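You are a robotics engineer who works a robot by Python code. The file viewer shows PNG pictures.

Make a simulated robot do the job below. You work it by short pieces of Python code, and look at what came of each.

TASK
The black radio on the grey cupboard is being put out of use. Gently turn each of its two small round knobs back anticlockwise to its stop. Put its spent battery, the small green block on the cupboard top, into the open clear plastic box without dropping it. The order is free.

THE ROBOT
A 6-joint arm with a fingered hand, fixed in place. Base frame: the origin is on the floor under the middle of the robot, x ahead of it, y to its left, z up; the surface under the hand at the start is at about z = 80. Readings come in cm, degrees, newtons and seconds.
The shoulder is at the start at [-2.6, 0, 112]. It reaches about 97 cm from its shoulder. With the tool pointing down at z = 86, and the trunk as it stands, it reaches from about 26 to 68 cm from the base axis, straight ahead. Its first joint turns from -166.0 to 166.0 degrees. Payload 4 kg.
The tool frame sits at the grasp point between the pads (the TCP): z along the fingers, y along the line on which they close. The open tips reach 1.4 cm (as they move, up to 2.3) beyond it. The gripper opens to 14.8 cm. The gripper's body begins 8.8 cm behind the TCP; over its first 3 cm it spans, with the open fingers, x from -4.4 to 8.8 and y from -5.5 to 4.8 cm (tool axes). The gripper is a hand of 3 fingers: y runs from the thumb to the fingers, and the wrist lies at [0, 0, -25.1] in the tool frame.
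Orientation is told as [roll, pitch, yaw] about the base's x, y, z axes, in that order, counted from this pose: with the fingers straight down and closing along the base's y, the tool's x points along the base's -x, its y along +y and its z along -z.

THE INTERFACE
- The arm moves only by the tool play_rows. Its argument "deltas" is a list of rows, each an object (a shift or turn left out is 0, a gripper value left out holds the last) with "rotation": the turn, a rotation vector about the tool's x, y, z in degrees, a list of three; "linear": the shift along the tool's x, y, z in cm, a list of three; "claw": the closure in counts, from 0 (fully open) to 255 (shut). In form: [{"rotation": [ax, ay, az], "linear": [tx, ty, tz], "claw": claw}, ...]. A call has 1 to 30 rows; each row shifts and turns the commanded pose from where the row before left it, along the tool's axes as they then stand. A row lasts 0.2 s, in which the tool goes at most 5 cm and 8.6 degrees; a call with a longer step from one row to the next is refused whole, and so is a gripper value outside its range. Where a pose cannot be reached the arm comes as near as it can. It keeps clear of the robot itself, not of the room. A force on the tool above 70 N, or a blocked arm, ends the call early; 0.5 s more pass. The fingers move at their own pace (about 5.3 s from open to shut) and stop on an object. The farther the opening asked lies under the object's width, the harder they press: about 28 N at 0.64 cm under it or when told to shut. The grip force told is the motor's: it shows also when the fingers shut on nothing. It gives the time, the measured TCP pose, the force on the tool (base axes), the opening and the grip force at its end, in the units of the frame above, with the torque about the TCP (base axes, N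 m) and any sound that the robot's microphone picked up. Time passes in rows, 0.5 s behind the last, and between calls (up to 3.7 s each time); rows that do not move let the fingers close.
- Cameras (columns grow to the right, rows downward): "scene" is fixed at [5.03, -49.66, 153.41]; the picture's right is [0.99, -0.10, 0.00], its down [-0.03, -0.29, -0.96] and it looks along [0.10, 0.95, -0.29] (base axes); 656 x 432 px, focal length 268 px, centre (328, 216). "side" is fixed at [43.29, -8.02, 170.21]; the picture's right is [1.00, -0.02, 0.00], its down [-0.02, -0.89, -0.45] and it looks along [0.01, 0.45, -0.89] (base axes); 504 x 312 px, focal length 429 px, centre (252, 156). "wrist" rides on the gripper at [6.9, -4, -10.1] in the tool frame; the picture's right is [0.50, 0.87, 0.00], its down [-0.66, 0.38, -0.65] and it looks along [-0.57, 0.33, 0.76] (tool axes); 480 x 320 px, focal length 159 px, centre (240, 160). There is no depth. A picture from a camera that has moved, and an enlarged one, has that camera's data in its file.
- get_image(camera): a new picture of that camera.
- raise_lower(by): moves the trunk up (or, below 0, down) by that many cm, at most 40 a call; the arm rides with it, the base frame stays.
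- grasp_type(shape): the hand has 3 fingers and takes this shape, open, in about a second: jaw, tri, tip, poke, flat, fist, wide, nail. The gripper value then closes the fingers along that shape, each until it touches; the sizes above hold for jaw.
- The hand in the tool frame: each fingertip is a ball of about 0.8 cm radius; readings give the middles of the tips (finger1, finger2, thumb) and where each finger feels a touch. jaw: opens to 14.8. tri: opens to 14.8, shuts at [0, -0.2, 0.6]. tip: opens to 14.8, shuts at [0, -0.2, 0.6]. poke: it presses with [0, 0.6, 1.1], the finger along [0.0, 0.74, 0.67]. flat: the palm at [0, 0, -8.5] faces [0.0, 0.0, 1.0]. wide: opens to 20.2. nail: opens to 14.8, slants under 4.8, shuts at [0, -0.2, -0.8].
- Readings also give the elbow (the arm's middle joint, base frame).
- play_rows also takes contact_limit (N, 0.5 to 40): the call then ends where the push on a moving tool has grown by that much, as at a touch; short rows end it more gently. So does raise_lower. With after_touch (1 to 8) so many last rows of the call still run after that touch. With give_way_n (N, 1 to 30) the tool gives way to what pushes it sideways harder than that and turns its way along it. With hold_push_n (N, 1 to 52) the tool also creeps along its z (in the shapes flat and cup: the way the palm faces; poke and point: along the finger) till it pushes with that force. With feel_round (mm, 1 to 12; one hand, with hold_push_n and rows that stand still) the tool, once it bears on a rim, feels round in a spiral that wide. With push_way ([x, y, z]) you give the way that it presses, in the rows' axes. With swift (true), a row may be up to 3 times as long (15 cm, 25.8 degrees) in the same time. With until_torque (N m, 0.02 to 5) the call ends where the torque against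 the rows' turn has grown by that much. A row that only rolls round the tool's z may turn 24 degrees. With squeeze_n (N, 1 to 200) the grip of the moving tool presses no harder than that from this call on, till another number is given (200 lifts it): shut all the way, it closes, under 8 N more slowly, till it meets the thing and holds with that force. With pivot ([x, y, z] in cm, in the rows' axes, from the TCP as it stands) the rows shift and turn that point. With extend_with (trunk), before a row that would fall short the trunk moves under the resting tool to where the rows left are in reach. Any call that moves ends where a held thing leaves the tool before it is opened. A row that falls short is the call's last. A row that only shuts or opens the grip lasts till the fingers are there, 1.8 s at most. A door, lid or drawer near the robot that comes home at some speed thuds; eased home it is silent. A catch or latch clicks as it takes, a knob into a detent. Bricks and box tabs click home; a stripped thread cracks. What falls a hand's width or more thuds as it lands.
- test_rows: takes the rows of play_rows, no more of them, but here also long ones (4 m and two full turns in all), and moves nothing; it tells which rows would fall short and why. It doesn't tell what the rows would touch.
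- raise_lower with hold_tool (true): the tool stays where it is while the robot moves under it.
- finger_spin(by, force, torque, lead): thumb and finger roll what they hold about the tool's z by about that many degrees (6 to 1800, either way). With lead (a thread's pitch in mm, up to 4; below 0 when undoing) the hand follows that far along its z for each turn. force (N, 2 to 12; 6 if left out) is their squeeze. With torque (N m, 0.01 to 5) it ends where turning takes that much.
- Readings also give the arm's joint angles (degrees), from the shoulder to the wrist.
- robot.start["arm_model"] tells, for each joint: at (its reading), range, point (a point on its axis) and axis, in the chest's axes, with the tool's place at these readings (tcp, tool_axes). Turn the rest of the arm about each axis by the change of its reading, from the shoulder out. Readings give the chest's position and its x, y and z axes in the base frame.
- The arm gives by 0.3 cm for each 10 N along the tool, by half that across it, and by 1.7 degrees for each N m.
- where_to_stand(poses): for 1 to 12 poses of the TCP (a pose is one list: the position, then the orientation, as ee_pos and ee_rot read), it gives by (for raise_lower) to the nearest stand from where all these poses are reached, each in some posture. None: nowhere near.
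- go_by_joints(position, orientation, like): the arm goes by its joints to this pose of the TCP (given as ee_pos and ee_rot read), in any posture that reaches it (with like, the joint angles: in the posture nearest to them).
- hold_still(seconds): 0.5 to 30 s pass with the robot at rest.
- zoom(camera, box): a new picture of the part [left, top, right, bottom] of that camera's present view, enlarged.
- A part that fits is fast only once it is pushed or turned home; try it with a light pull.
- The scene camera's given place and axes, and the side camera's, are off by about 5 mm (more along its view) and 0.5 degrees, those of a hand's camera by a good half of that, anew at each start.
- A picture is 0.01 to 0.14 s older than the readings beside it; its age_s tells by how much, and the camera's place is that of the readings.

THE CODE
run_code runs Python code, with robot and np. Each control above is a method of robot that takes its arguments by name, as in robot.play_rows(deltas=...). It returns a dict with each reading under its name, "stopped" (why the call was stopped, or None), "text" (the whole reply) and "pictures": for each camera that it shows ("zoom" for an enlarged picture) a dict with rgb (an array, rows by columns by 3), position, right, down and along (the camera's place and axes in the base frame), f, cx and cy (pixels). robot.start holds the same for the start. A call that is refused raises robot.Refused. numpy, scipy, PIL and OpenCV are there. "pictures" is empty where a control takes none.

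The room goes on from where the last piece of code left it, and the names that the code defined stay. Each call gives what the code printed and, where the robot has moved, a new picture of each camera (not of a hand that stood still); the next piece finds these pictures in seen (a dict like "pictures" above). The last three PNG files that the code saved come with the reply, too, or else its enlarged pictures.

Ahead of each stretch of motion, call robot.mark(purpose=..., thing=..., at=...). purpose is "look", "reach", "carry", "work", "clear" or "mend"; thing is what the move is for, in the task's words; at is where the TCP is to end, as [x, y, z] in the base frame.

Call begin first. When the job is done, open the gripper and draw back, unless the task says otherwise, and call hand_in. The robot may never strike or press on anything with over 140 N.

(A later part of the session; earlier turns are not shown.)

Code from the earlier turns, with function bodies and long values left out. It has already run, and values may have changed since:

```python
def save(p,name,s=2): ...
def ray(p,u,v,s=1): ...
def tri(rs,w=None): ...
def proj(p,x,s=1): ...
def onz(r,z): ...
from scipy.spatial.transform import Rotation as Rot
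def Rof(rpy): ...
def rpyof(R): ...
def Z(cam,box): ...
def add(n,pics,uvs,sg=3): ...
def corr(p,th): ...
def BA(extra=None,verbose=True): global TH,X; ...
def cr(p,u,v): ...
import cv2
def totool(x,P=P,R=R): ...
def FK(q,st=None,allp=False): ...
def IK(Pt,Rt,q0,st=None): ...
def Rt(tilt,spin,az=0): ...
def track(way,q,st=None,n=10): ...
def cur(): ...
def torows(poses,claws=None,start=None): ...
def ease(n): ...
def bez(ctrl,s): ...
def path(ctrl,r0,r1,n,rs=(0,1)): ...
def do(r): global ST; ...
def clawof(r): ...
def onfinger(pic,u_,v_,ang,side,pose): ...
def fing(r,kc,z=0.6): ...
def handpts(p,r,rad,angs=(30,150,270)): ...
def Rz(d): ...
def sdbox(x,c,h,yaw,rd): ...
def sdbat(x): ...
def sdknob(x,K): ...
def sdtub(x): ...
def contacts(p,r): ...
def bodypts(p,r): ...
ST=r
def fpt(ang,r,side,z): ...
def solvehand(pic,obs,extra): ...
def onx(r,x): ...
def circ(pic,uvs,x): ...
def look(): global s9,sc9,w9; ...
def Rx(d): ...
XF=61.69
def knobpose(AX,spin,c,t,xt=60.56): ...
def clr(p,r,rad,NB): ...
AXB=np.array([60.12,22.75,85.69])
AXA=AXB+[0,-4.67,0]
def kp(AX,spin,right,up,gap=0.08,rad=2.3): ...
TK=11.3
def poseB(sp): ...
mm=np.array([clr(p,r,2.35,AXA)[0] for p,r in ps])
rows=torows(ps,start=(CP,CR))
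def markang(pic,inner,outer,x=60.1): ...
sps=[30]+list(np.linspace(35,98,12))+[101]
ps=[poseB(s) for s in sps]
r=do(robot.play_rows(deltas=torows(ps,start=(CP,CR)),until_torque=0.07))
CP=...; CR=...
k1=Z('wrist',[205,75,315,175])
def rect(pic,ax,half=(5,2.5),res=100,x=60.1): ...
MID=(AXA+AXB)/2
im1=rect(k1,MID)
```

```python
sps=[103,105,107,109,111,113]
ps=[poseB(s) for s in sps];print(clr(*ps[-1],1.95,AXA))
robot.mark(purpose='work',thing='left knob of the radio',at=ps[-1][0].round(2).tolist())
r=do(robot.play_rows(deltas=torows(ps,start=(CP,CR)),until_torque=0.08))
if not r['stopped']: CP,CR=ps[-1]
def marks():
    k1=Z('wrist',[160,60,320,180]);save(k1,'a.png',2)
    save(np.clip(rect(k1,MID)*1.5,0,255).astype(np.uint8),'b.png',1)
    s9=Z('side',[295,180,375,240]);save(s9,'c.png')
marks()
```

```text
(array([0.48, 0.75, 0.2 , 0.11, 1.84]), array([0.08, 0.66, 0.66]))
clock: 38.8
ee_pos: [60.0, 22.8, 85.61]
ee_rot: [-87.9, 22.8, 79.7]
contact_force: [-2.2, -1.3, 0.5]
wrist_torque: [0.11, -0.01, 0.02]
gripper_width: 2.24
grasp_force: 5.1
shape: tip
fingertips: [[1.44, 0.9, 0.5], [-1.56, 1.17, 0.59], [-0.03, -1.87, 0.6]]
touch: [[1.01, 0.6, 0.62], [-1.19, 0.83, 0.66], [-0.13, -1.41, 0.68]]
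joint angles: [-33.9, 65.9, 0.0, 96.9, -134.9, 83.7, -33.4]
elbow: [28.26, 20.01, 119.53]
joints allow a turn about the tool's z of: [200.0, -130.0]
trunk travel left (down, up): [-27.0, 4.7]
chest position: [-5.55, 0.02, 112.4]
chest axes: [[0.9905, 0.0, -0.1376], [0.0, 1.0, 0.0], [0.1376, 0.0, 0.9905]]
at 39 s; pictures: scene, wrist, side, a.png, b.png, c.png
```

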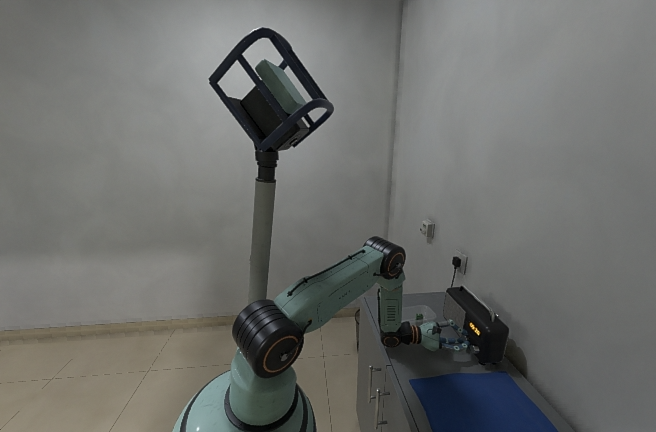

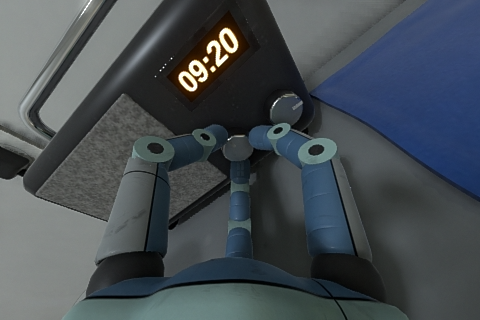

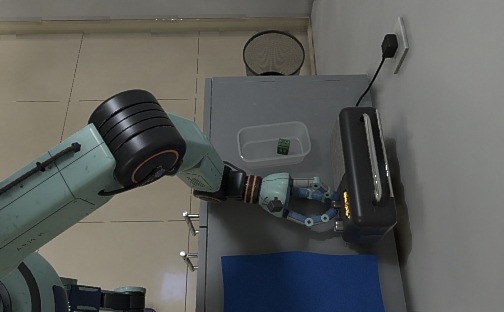

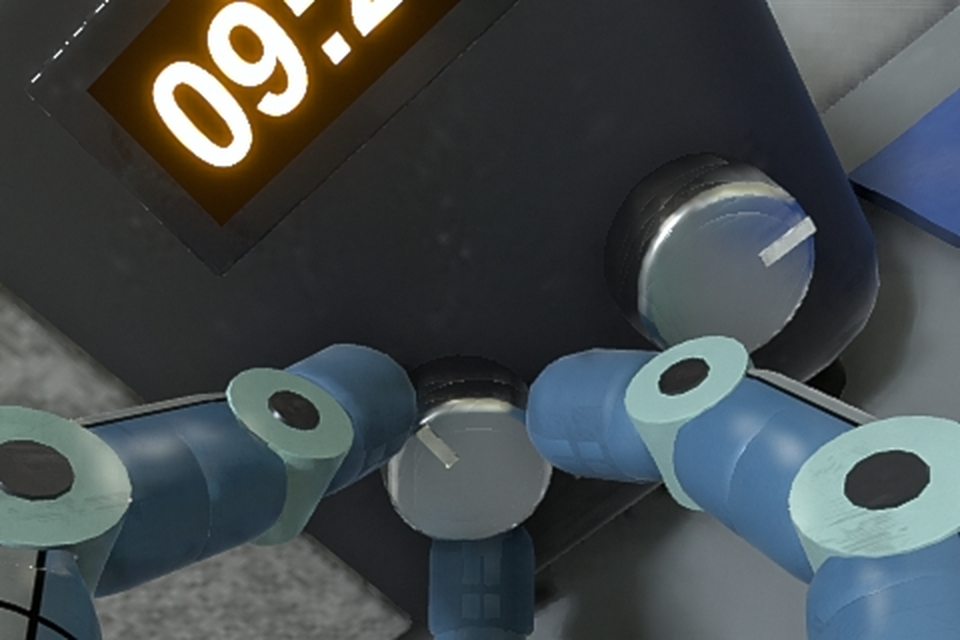

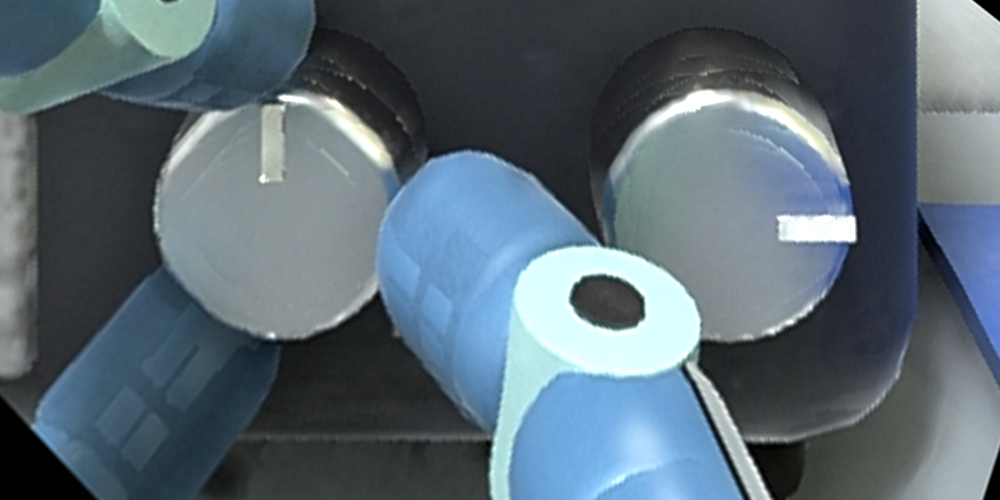

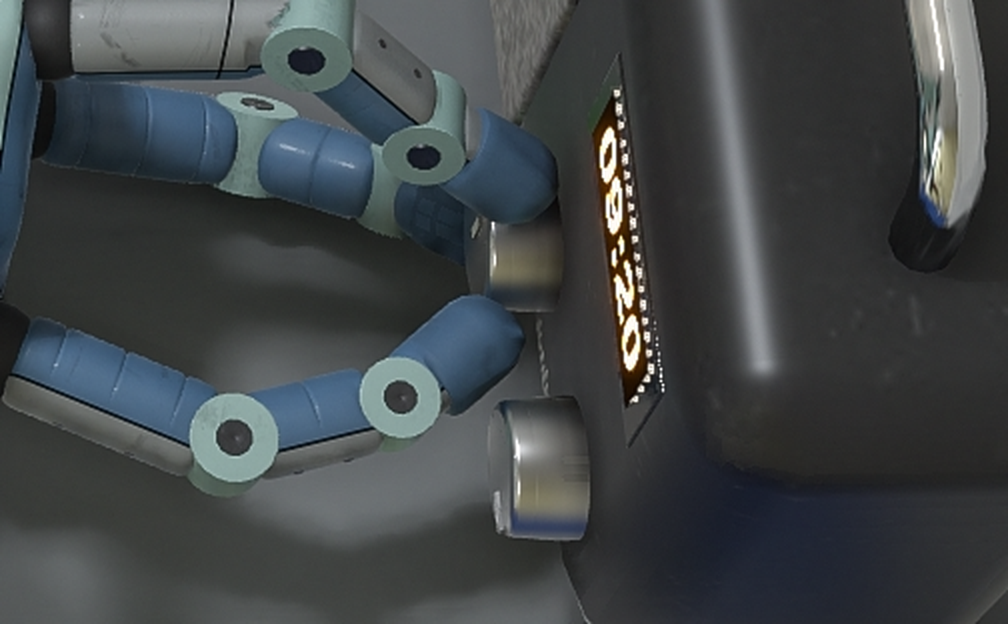

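```python
AXA=np.array([60.12,18.05,85.71])
def poseA(sp,gap=0.08): return kp(AXA,sp,min(2.0,TK*np.cos(np.radians(sp-60))),TK*np.sin(np.radians(sp-60)),gap)
robot.mark(purpose='clear',thing='left knob of the radio',at=(CP+[-2.6,0,0]).round(2).tolist())
r=do(robot.play_rows(deltas=[{'claw':208}]))
q=ST['joint angles']
for sp in (86,88,95,108,120,135,150):
    p,r=poseA(sp);q,e=IK(p,r,q,ST);print(sp,*clr(p,r,2.35,AXB),q.round())
PA,RA=poseA(88)
PApre=PA+[-1.8,0,0]
ps=path([CP,CP+[-2.6,0.3,0.1],CP+[-4.2,-1.0,0.2],PA+[-3.8,0.3,0.1],PApre],CR,RA,10,rs=(.15,.95))
for p,r in ps:
    h=handpts(p,r,2.45);print(p.round(2),clr(p,r,2.25,AXA)[0],(sdknob(h[:,:3],AXB+[.05,0,0])-h[:,3]).min().round(2))
rowsA=torows(ps,[None]*3+[201]*7,start=(CP,CR));print(robot.test_rows(deltas=rowsA)['text'])
```

```text
clock: 39.6
ee_pos: [60.11, 22.81, 85.61]
ee_rot: [-88.0, 23.0, 79.7]
contact_force: [0.1, 0.5, 0.4]
mean force: [-1.58, -0.02, -0.39]
wrist_torque: [0.01, 0.04, 0.01]
gripper_width: 2.67
grasp_force: 0.1
shape: tip
fingertips: [[1.68, 0.92, 0.59], [-1.86, 1.24, 0.55], [0.0, -2.11, 0.64]]
joint angles: [-33.8, 65.9, 0.0, 96.8, -134.9, 83.7, -33.7]
elbow: [28.26, 20.01, 119.53]
joints allow a turn about the tool's z of: [200.0, -130.0]
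trunk travel left (down, up): [-27.0, 4.7]
chest position: [-5.53, 0.02, 112.41]
chest axes: [[0.9905, 0.0, -0.1377], [0.0, 1.0, 0.0], [0.1377, 0.0, 0.9905]]
86 [ 1.83  1.49  0.14  0.08 10.17] [0.44 0.32 0.69] [ -23.   61.    0.  109. -159.   84.    0.]
88 [ 2.01  1.56  0.22  0.08 10.26] [0.43 0.3  0.69] [ -23.   61.    0.  110. -159.   84.   -2.]
95 [ 1.91  1.8   0.54  0.07 10.5 ] [0.4  0.22 0.7 ] [ -23.   60.    0.  110. -159.   82.   -9.]
108 [ 1.21  2.18  1.16  0.07 10.54] [0.4  0.09 0.7 ] [ -23.   59.    0.  111. -159.   80.  -22.]
120 [ 0.72  2.46  1.7   0.07 10.57] [0.47 0.   0.7 ] [ -23.   58.    0.  111. -159.   78.  -34.]
135 [ 0.32  2.69  1.09  0.07 10.61] [ 0.63 -0.01  0.7 ] [ -23.   57.    0.  112. -158.   76.  -49.]
150 [ 0.18  2.76  0.41  0.08 10.23] [0.69 0.   0.69] [ -24.   57.    0.  111. -155.   76.  -65.]
[59.75 22.89 85.71] [0.33 0.76 0.17 0.34 1.85] 0.19
[59.06 22.89 85.74] [0.35 0.78 0.65 1.02 1.97] 0.22
[58.14 22.69 85.78] [0.52 0.91 1.27 1.95 2.68] 0.69
[57.26 22.12 85.82] [0.89 1.15 1.88 2.83 4.21] 1.42
[56.71 21.13 85.85] [1.3  1.36 2.32 3.39 5.63] 2.0
[56.63 19.95 85.85] [1.69 1.5  2.33 3.48 7.3 ] 2.17
[56.97 18.92 85.83] [2.02 1.57 1.83 3.13 8.81] 1.99
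[57.52 18.3  85.8 ] [2.18 1.58 1.23 2.56 9.83] 1.68
[58.01 18.07 85.78] [ 2.05  1.57  0.78  2.07 10.09] 1.37
[58.2  18.03 85.77] [ 2.04  1.56  0.61  1.88 10.15] 1.25
every row is in reach
fingertips at the last pose, as now bent (base frame): [[58.7, 16.3, 84.6], [58.6, 19.9, 84.5], [59.0, 17.9, 87.7]]
at 40 s; pictures: scene, wrist, side
```

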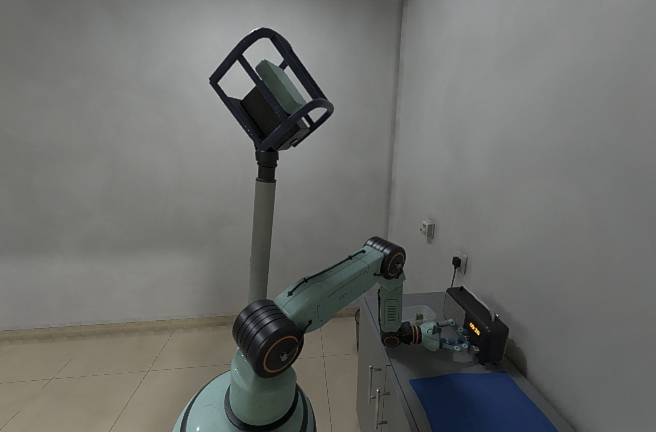

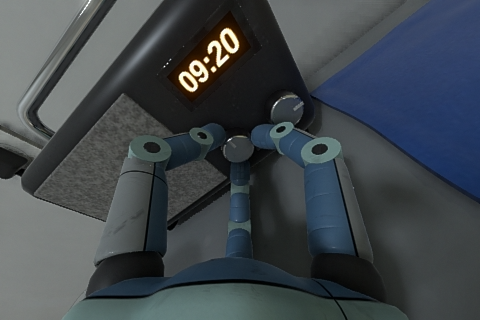

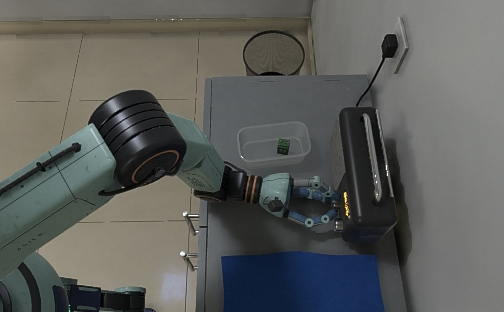

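```python
PA,RA=poseA(90)
ps=path([CP,CP+[-3.0,0.1,0.05],(CP+PA)/2+[-3.0,0,0.1],PA+[-3.2,-0.1,0.1],PA],CR,RA,14,rs=(.15,.8))
ok=True
for p,r in ps:
    h=handpts(p,r,2.4);m=(clr(p,r,2.4,AXA)[0],(sdknob(h[:,:3],AXB+[.05,0,0])-h[:,3]).min().round(2));print(p.round(2),*m)
    ok&=m[0][2]>-0.1 and m[1]>-0.1
if ok:
    robot.mark(purpose='reach',thing='right knob of the radio',at=PA.round(2).tolist())
    r=do(robot.play_rows(deltas=torows(ps,[None]*3+[199]*11,start=(CP,CR)),contact_limit=3))
    if not r['stopped']: CP,CR=ps[-1]
    k1=Z('wrist',[150,70,330,200]);save(k1,'a.png',2);save(Z('scene',[430,315,510,371]),'b.png',1.5);save(Z('side',[295,185,385,255]),'c.png')
```

```text
[59.85 22.87 85.71] [0.24 0.75 0.   0.22 1.85] 0.13
[59.44 22.85 85.71] [0.25 0.76 0.26 0.62 1.93] 0.13
[58.89 22.74 85.73] [0.26 0.77 0.62 1.18 2.16] 0.17
[58.3  22.46 85.75] [0.38 0.87 1.01 1.77 2.81] 0.47
[57.79 21.96 85.77] [0.67 1.06 1.36 2.28 4.02] 0.89
[57.45 21.26 85.79] [0.99 1.26 1.63 2.63 5.39] 1.24
[57.32 20.45 85.81] [1.34 1.42 1.69 2.77 6.63] 1.44
[57.41 19.63 85.82] [1.68 1.56 1.53 2.67 7.89] 1.45
[57.72 18.94 85.83] [2.   1.64 1.16 2.35 9.04] 1.32
[58.21 18.44 85.82] [2.23 1.68 0.72 1.84 9.75] 1.07
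[58.82 18.16 85.8 ] [ 2.21  1.67  0.32  1.24 10.09] 0.81
[59.4  18.05 85.79] [ 2.2   1.65  0.16  0.66 10.26] 0.6
[59.83 18.03 85.77] [ 2.18  1.64  0.15  0.23 10.32] 0.45
[59.99 18.03 85.77] [ 2.18  1.63  0.15  0.07 10.33] 0.39
clock: 43.6
ee_pos: [60.09, 18.01, 85.65]
ee_rot: [-84.0, -0.2, 91.8]
contact_force: [0.0, 0.2, 0.3]
wrist_torque: [0.01, -0.01, -0.01]
gripper_width: 3.28
grasp_force: 0.1
shape: tip
fingertips: [[2.09, 1.13, 0.65], [-2.06, 1.34, 0.54], [-0.01, -2.33, 0.56]]
joint angles: [-22.9, 60.5, 0.0, 109.7, -158.9, 82.8, -3.6]
elbow: [30.68, 13.39, 122.7]
joints allow a turn about the tool's z of: [170.0, -160.0]
trunk travel left (down, up): [-27.0, 4.7]
chest position: [-5.53, 0.02, 112.41]
chest axes: [[0.9905, 0.0, -0.1377], [0.0, 1.0, 0.0], [0.1377, 0.0, 0.9905]]
at 44 s; pictures: scene, wrist, side, a.png, b.png, c.png
```

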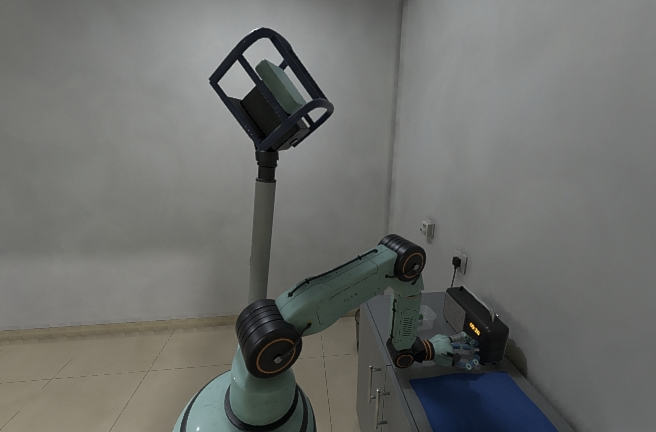

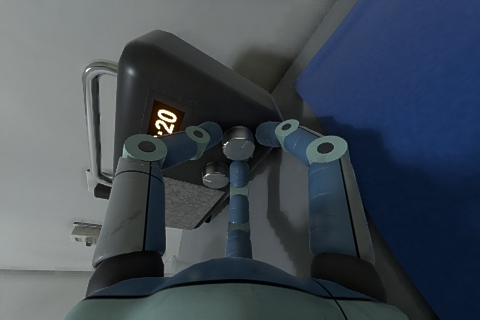

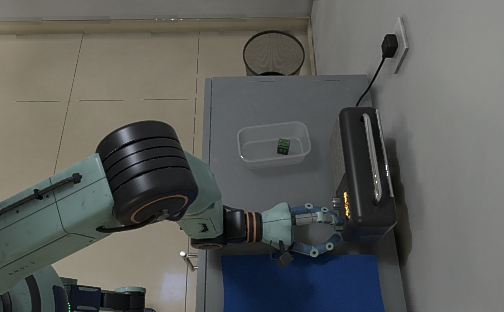

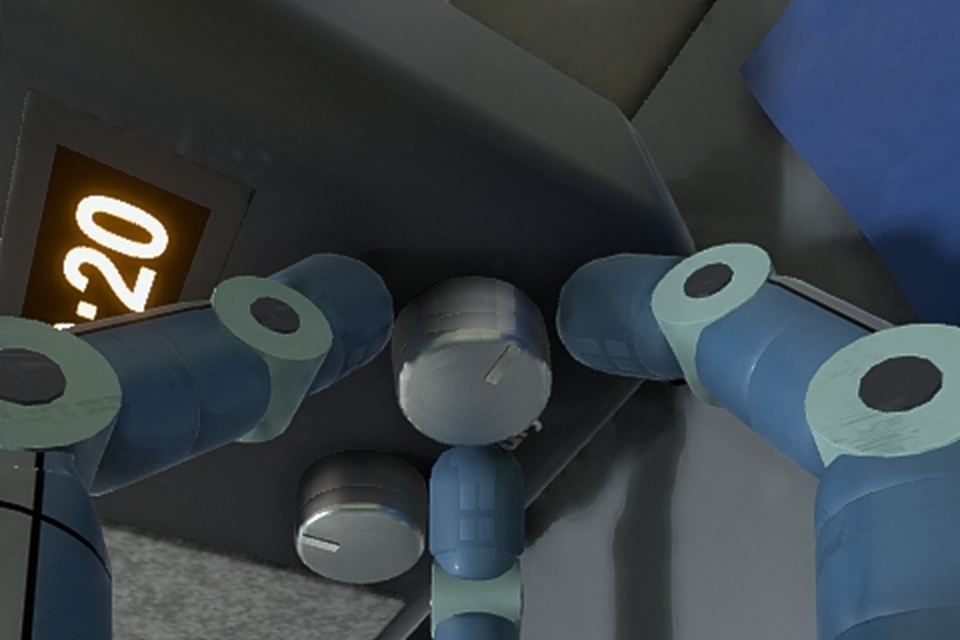

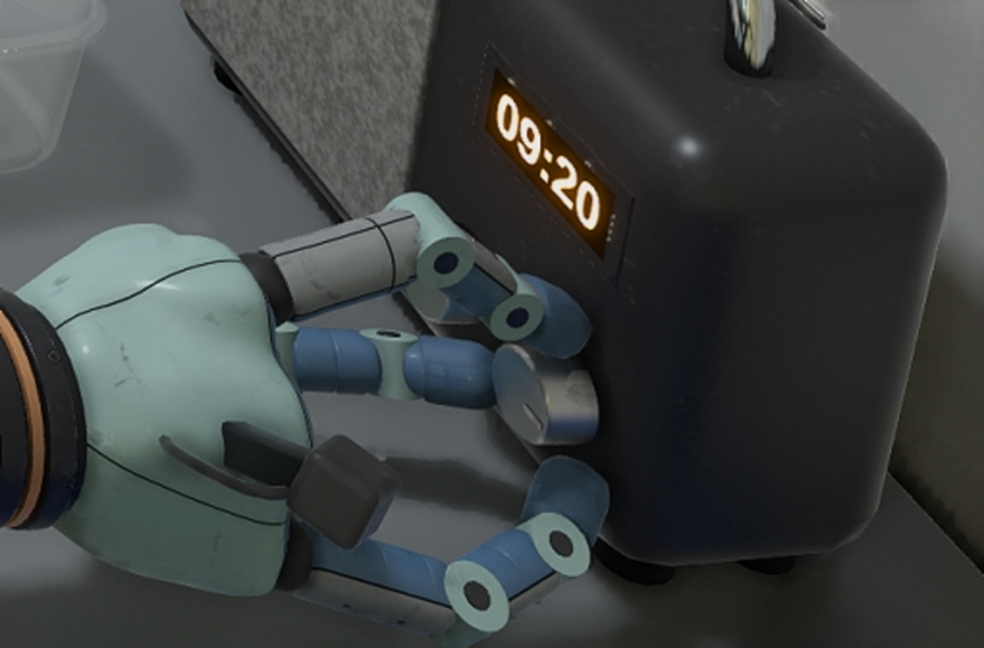

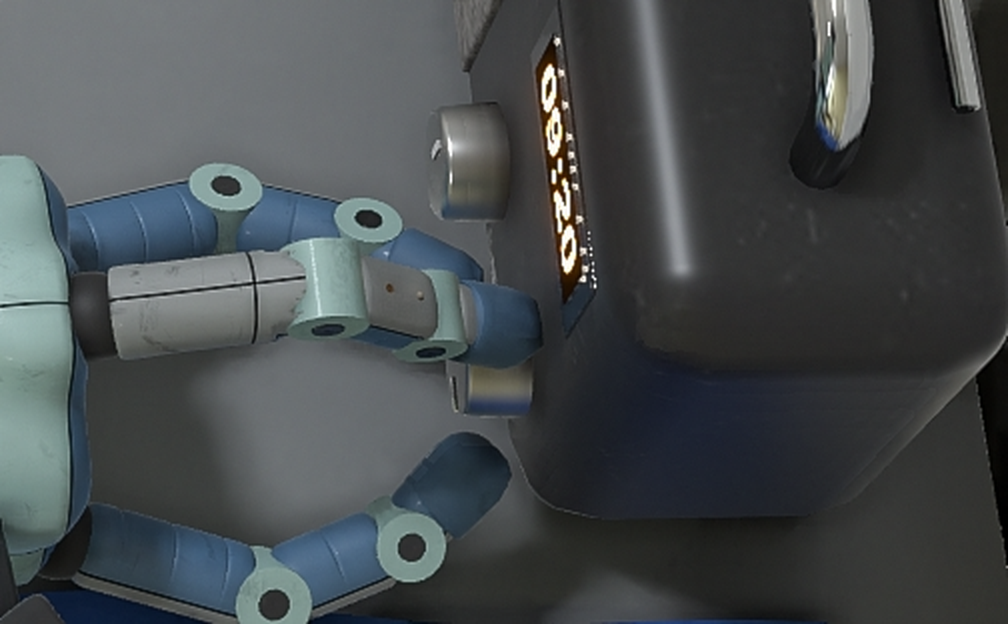

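```python
sps=[93]+list(np.linspace(98,145,10))+[148]
ps=[poseA(s) for s in sps]
robot.mark(purpose='work',thing='right knob of the radio',at=ps[-1][0].round(2).tolist())
r=do(robot.play_rows(deltas=[{'claw':255}],squeeze_n=5))
if 1.8<r['gripper_width']<2.6 and not r['stopped']:
    r=do(robot.play_rows(deltas=torows(ps,start=(CP,CR)),until_torque=0.07))
    if not r['stopped']: CP,CR=ps[-1]
def marks():
    k1=Z('wrist',[165,100,315,210]);save(k1,'a.png',2)
    save(np.clip(rect(k1,MID)*1.5,0,255).astype(np.uint8),'b.png',1)
    s9=Z('side',[295,185,385,255]);save(s9,'c.png')
marks()
```

```text
clock: 44.7
ee_pos: [60.09, 18.03, 85.66]
ee_rot: [-84.1, -0.2, 91.9]
contact_force: [-0.2, -0.1, 0.0]
mean force: [-0.39, 0.24, -0.04]
wrist_torque: [0.03, 0.01, -0.01]
gripper_width: 2.28
grasp_force: 3.4
shape: tip
fingertips: [[1.59, 0.88, 0.58], [-1.71, 0.97, 0.65], [0.0, -1.88, 0.64]]
touch: [[0.99, 0.58, 0.56], [-1.12, 0.71, 0.64], [-0.12, -1.27, 0.71]]
joint angles: [-22.9, 60.5, 0.0, 109.7, -158.9, 82.8, -3.6]
elbow: [30.68, 13.39, 122.7]
joints allow a turn about the tool's z of: [170.0, -160.0]
trunk travel left (down, up): [-27.0, 4.7]
chest position: [-5.54, 0.03, 112.4]
chest axes: [[0.9905, 0.0, -0.1377], [0.0, 1.0, 0.0], [0.1377, 0.0, 0.9905]]
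clock: 47.5
ee_pos: [59.98, 17.9, 85.75]
ee_rot: [-69.4, 56.1, 107.7]
contact_force: [-0.5, 1.7, -0.5]
wrist_torque: [0.03, -0.08, 0.01]
gripper_width: 2.12
grasp_force: 3.1
shape: tip
fingertips: [[1.59, 0.88, 0.58], [-1.64, 1.02, 0.68], [0.0, -1.88, 0.64]]
touch: [[1.09, 0.59, 0.6], [-1.2, 0.68, 0.6], [-0.14, -1.48, 0.75]]
joint angles: [-23.8, 57.0, 0.0, 111.0, -155.6, 75.6, -62.8]
elbow: [29.96, 13.64, 124.65]
joints allow a turn about the tool's z of: [230.0, -110.0]
trunk travel left (down, up): [-27.0, 4.7]
chest position: [-5.54, 0.03, 112.4]
chest axes: [[0.9905, 0.0, -0.1377], [0.0, 1.0, -0.0001], [0.1377, 0.0001, 0.9905]]
at 48 s; pictures: scene, wrist, side, a.png, b.png, c.png
```

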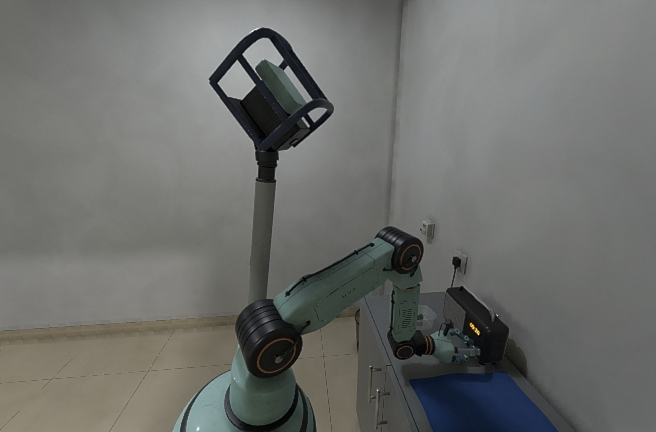

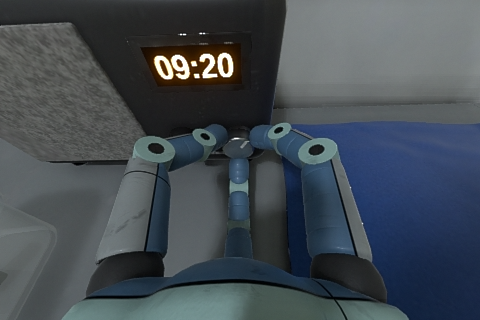

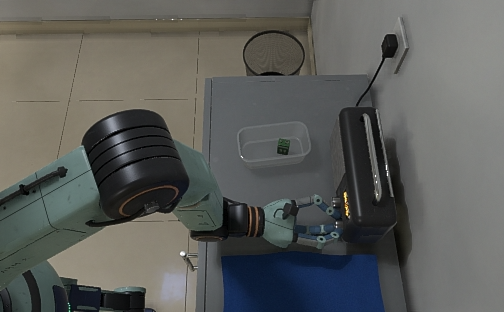

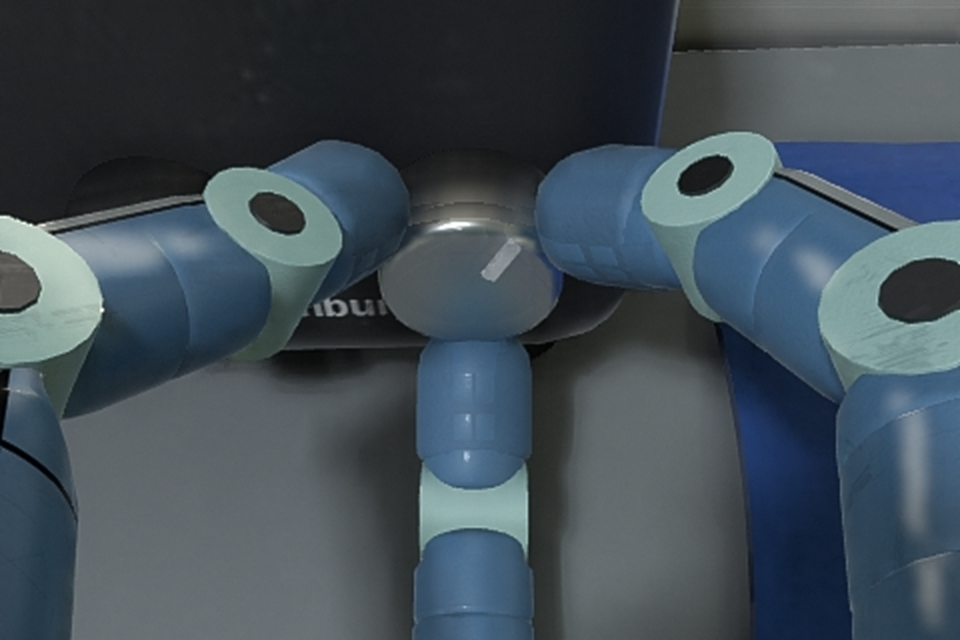

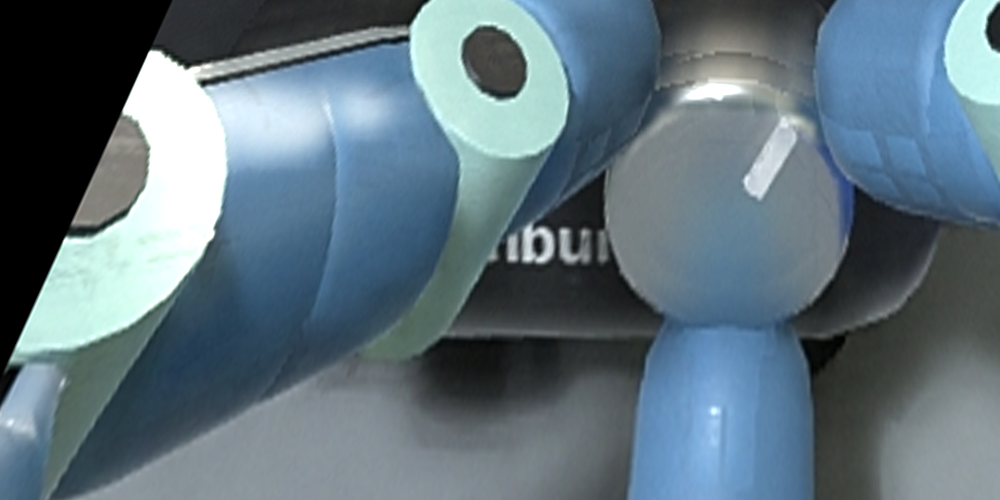

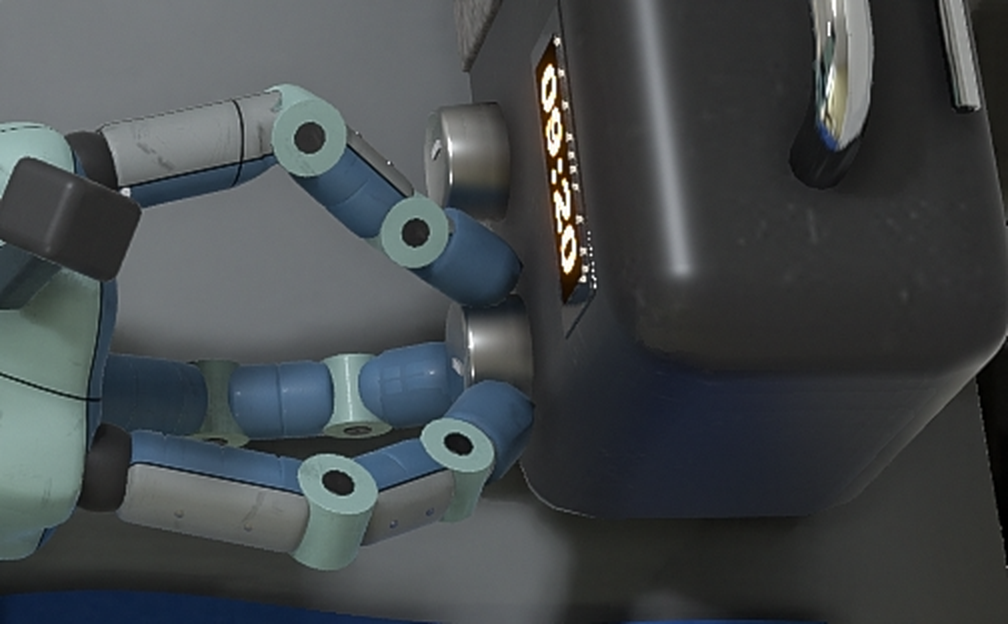

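```python
robot.mark(purpose='work',thing='right knob of the radio',at=poseA(140)[0].round(2).tolist())
AXA=AXA+[0,0.05,0]
ps=[poseA(s,0.08+g) for s,g in [(144,.04),(137,.08),(129,.08),(121,.08),(113,.08),(106,.04),(102,0)]]
r=do(robot.play_rows(deltas=[{'claw':203}]+torows(ps,start=(CP,CR))+[{},{'claw':255}],squeeze_n=5))
CP,CR=ps[-1]
if 1.8<r['gripper_width']<2.6 and not r['stopped']:
    ps=[poseA(s) for s in (105,110,115,120,125,129,132,135,137.5,140,142,144,146,148)]
    r=do(robot.play_rows(deltas=torows(ps,start=(CP,CR)),until_torque=0.08))
    if not r['stopped']: CP,CR=ps[-1]
marks()
```

```text
clock: 50.9
ee_pos: [60.01, 17.93, 85.72]
ee_rot: [-82.2, 11.8, 93.7]
contact_force: [0.4, -0.8, 0.4]
mean force: [0.19, -0.08, 0.78]
wrist_torque: [0.02, -0.03, 0.03]
gripper_width: 2.34
grasp_force: 4.9
shape: tip
fingertips: [[1.63, 1.01, 0.48], [-1.73, 1.08, 0.49], [0.0, -1.88, 0.64]]
touch: [[1.06, 0.69, 0.57], [-1.24, 0.73, 0.55], [-0.08, -1.3, 0.68]]
joint angles: [-22.9, 59.2, 0.0, 110.4, -158.8, 80.6, -15.9]
elbow: [30.97, 13.29, 123.43]
joints allow a turn about the tool's z of: [180.0, -150.0]
trunk travel left (down, up): [-27.0, 4.7]
chest position: [-5.52, 0.02, 112.41]
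chest axes: [[0.9905, 0.0, -0.1379], [0.0, 1.0, 0.0], [0.1379, 0.0, 0.9905]]
clock: 55.2
ee_pos: [59.88, 18.09, 85.73]
ee_rot: [-68.8, 55.9, 108.2]
contact_force: [-2.1, 2.2, 0.4]
wrist_torque: [0.09, -0.01, -0.03]
gripper_width: 2.18
grasp_force: 5.4
shape: tip
fingertips: [[1.67, 0.86, 0.6], [-1.72, 0.88, 0.57], [0.0, -1.88, 0.64]]
touch: [[1.1, 0.57, 0.75], [-1.23, 0.73, 0.68], [-0.06, -1.32, 0.79]]
joint angles: [-23.7, 56.8, 0.0, 111.2, -156.0, 75.3, -62.5]
elbow: [30.08, 13.48, 124.8]
joints allow a turn about the tool's z of: [230.0, -110.0]
trunk travel left (down, up): [-27.0, 4.7]
chest position: [-5.56, 0.03, 112.4]
chest axes: [[0.9905, 0.0, -0.1375], [0.0, 1.0, -0.0001], [0.1375, 0.0001, 0.9905]]
heard: click
at 55 s; pictures: scene, wrist, side, a.png, b.png, c.png
```

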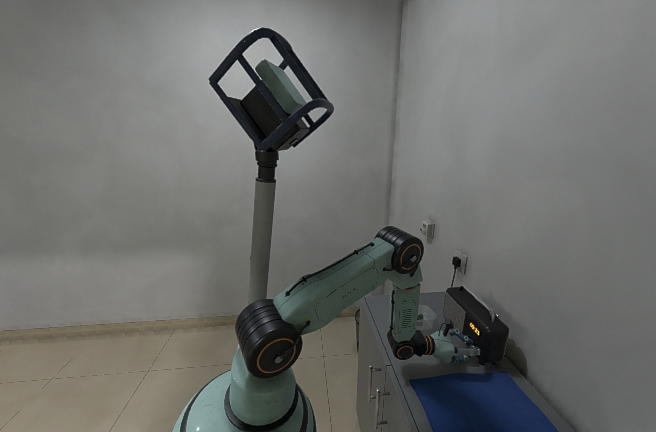

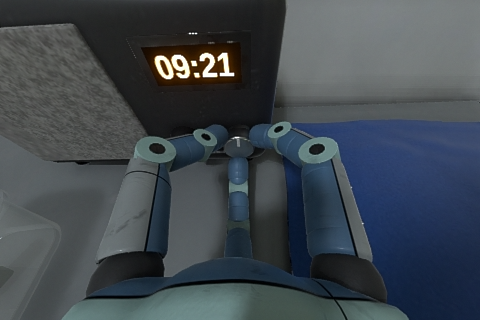

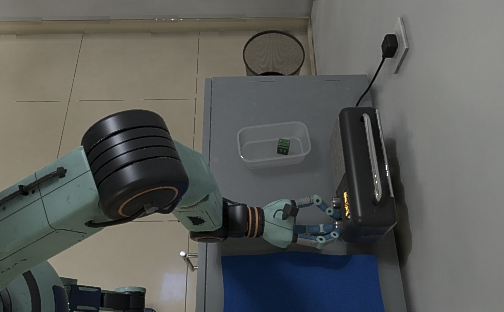

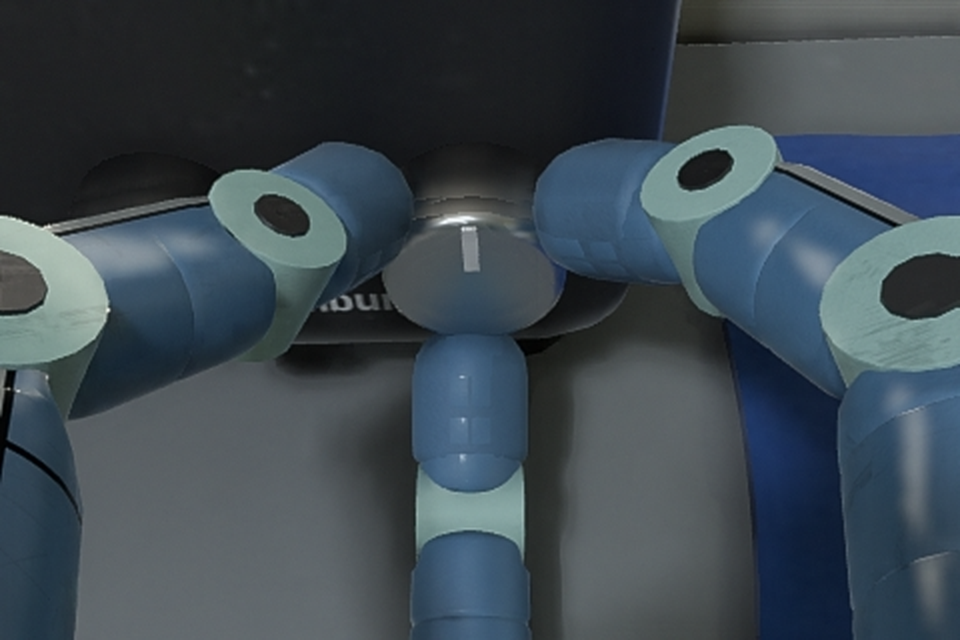

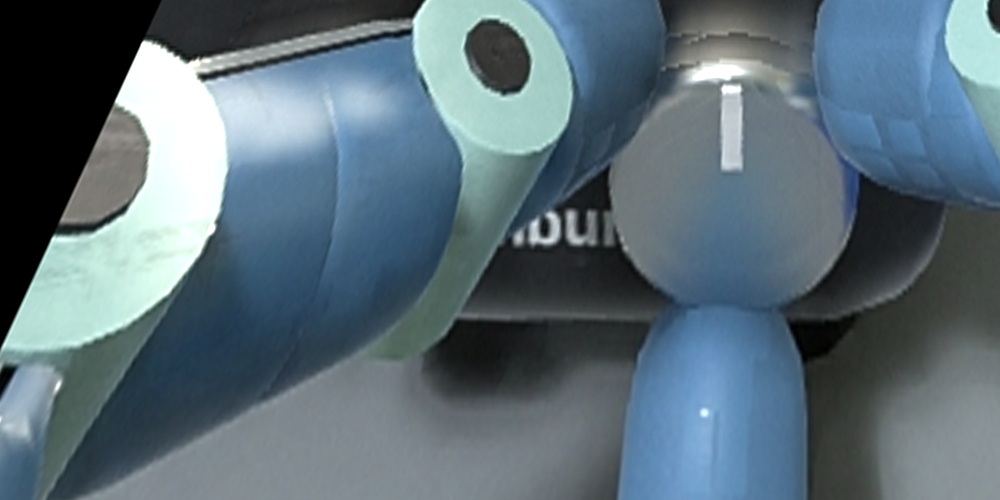

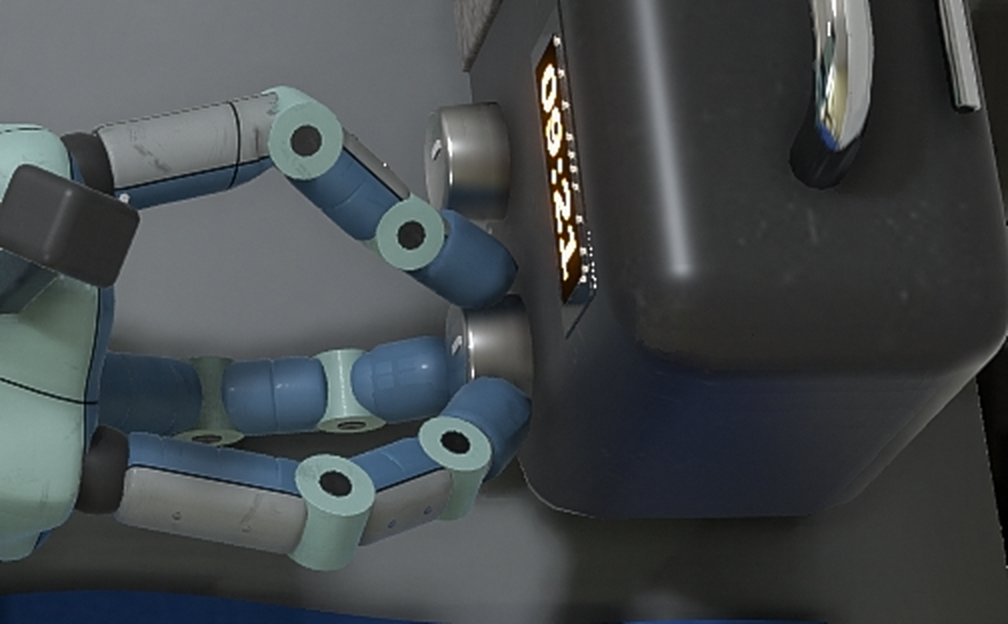

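```python
Pend=np.array([50.0,17.5,97.0]);Rend=Rot.from_euler('y',8,degrees=True).as_matrix()@CR
ps=path([CP,CP+[-5.5,0,0.9],[51,17.8,91],Pend],CR,Rend,16,rs=(.2,1))
cl=[None]*5+list(np.linspace(190,0,11))
q=ST['joint angles'];ok=True
for i,(p,r) in enumerate(ps):
    rad=2.3+max(0,i-4)*0.3;q,e=IK(p,r,q,ST);m=clr(p,r,rad,AXB)[0];print(p.round(1),m,q.round());ok&=m.min()>0.03
rows=[{'claw':205}]+torows(ps,cl,start=(CP,CR))
t=robot.test_rows(deltas=rows)['text'];print(t)
if ok and 'every row' in t:
    robot.mark(purpose='clear',thing='right knob of the radio',at=Pend.tolist())
    r=do(robot.play_rows(deltas=rows))
    k1=dict(r['pictures']['wrist']);k1['cam']='wrist';u,v=proj(k1,MID)
    k1=Z('wrist',[int(u-50),int(v-35),int(u+50),int(v+35)])
    save(k1,'a.png');save(Z('scene',[385,290,515,376]),'b.png');save(Z('side',[220,95,410,250]),'c.png')
```

```text
[59.8 18.1 85.9] [ 0.24  2.79  0.51  0.24 10.25] [ -24.   57.    0.  111. -156.   76.  -63.]
[59.4 18.1 85.9] [ 0.33  2.88  0.62  0.7  10.22] [ -24.   57.    0.  112. -156.   76.  -63.]
[58.6 18.1 86.1] [ 0.51  3.06  0.99  1.43 10.19] [ -25.   56.    0.  114. -155.   77.  -62.]
[57.7 18.1 86.4] [ 0.82  3.37  1.66  2.37 10.17] [ -25.   56.    0.  115. -155.   78.  -62.]
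[56.6 18.1 86.9] [ 1.32  3.88  2.66  3.44 10.2 ] [ -26.   55.    0.  118. -154.   79.  -61.]
[55.5 18.  87.6] [ 1.89  4.71  3.79  4.53 10.34] [ -26.   53.    0.  120. -154.   79.  -61.]
[54.4 18.  88.4] [ 2.68  5.76  5.09  5.61 10.65] [ -27.   51.    0.  123. -153.   79.  -61.]
[53.3 17.9 89.5] [ 3.69  7.    6.47  6.6  11.17] [ -28.   48.    0.  126. -152.   78.  -61.]
[52.4 17.8 90.7] [ 4.85  8.38  7.88  7.45 11.88] [ -28.   45.    0.  128. -151.   77.  -61.]
[51.6 17.8 92. ] [ 6.11  9.84  9.08  8.15 12.73] [ -29.   42.    0.  130. -151.   75.  -62.]
[51.  17.7 93.3] [ 7.35 11.28  9.99  8.67 13.65] [ -29.   40.    0.  132. -150.   74.  -62.]
[50.6 17.6 94.5] [ 8.39 12.63 10.78  9.03 14.25] [ -30.   37.    0.  134. -149.   72.  -63.]
[50.3 17.6 95.5] [ 9.26 13.78 11.43  9.25 14.59] [ -30.   34.    0.  134. -149.   70.  -64.]
[50.1 17.5 96.3] [ 9.89 14.67 11.9   9.37 14.9 ] [ -30.   33.    0.  135. -148.   68.  -64.]
[50.  17.5 96.8] [10.23 15.22 12.18  9.4  15.1 ] [ -30.   31.    0.  135. -148.   67.  -65.]
[50.  17.5 97. ] [10.23 15.41 12.26  9.37 15.15] [ -30.   31.    0.  136. -148.   67.  -65.]
every row is in reach
fingertips at the last pose, as now bent (base frame): [[51.0, 15.8, 97.6], [50.0, 17.6, 94.9], [51.0, 19.1, 97.7]]
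clock: 59.5
ee_pos: [50.11, 17.42, 96.85]
ee_rot: [-56.5, 52.8, 118.3]
contact_force: [-0.1, -0.4, 0.2]
wrist_torque: [0.0, 0.04, -0.01]
gripper_width: 14.43
grasp_force: 0.0
shape: tip
fingertips: [[7.08, 4.05, 0.54], [-7.14, 4.07, 0.59], [-0.04, -8.06, 0.67]]
joint angles: [-30.1, 31.0, 0.0, 135.3, -148.2, 66.6, -65.1]
elbow: [20.83, 11.3, 138.98]
joints allow a turn about the tool's z of: [230.0, -100.0]
trunk travel left (down, up): [-27.0, 4.7]
chest position: [-5.53, 0.02, 112.4]
chest axes: [[0.9905, 0.0, -0.1378], [0.0, 1.0, 0.0], [0.1378, 0.0, 0.9905]]
Traceback (most recent call last):
  File "code37", line 12, in <module>
    k1=dict(r['pictures']['wrist']);k1['cam']='wrist';u,v=proj(k1,MID)
            ~~~~~~~~~~~~~^^^^^^^^^
KeyError: 'wrist'
at 59 s; pictures: scene, wrist, side
```

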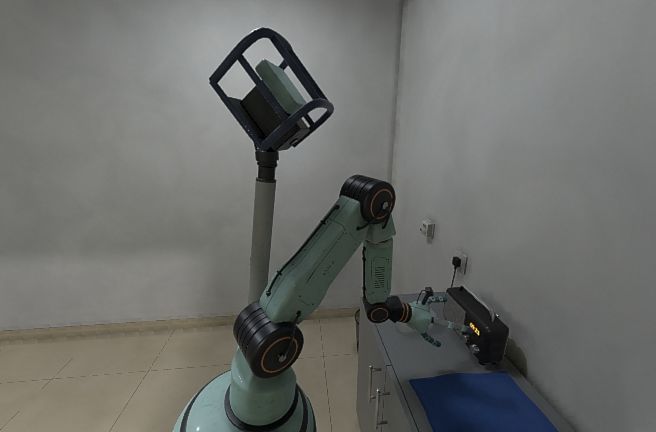

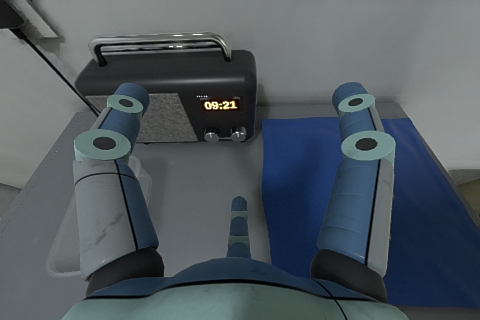

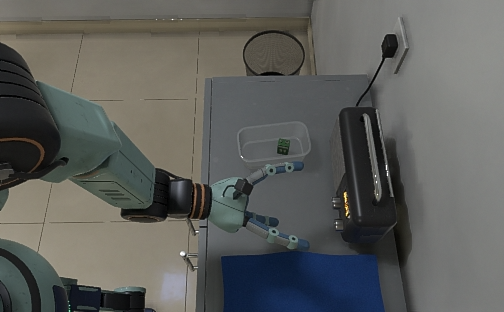

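```python
k1=Z('wrist',[180,90,270,150]);save(k1,'a.png');save(Z('scene',[430,315,515,371]),'b.png',1.5);save(Z('side',[220,95,410,215]),'c.png')
```

```text
at 59 s; pictures: a.png, b.png, c.png
```

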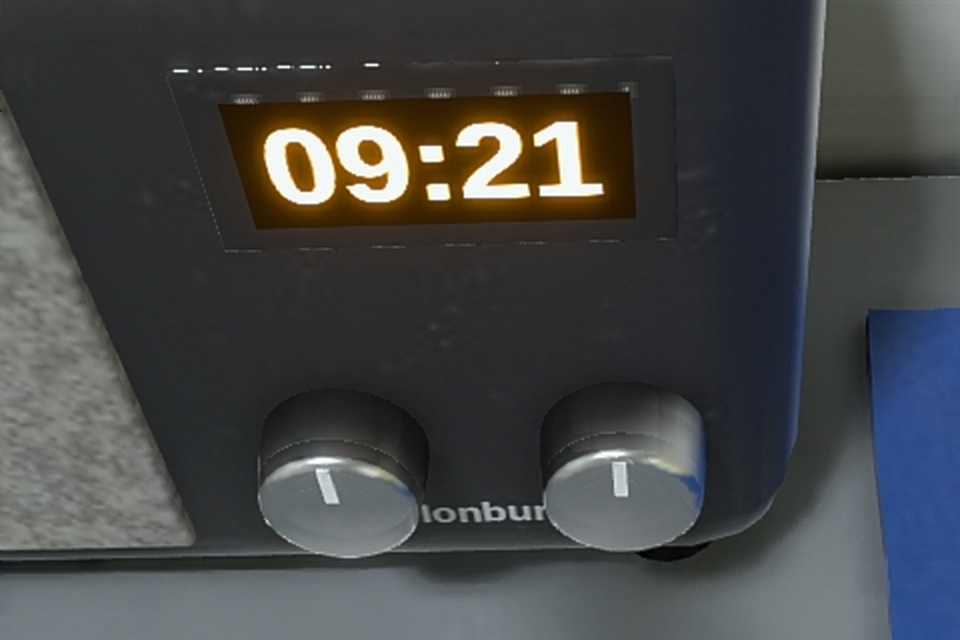

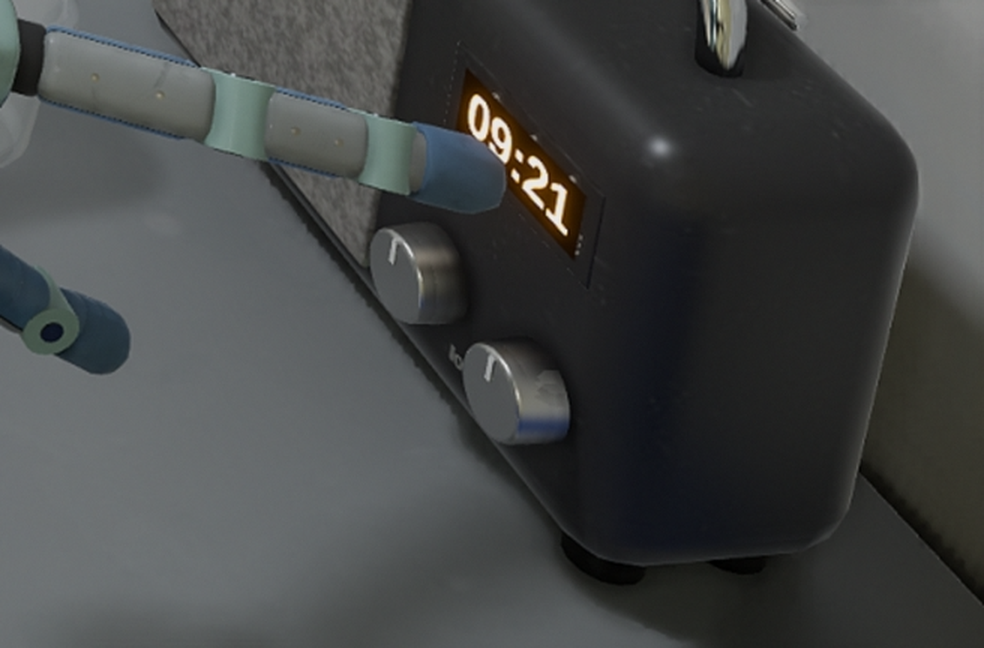

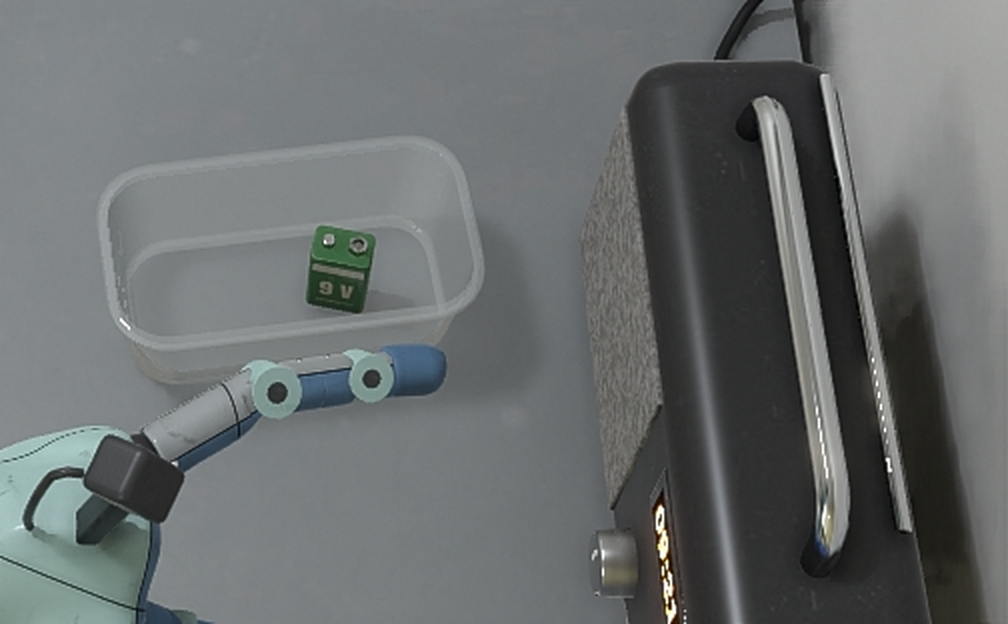

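Request:
hand_in()

```text
Handed in.
```

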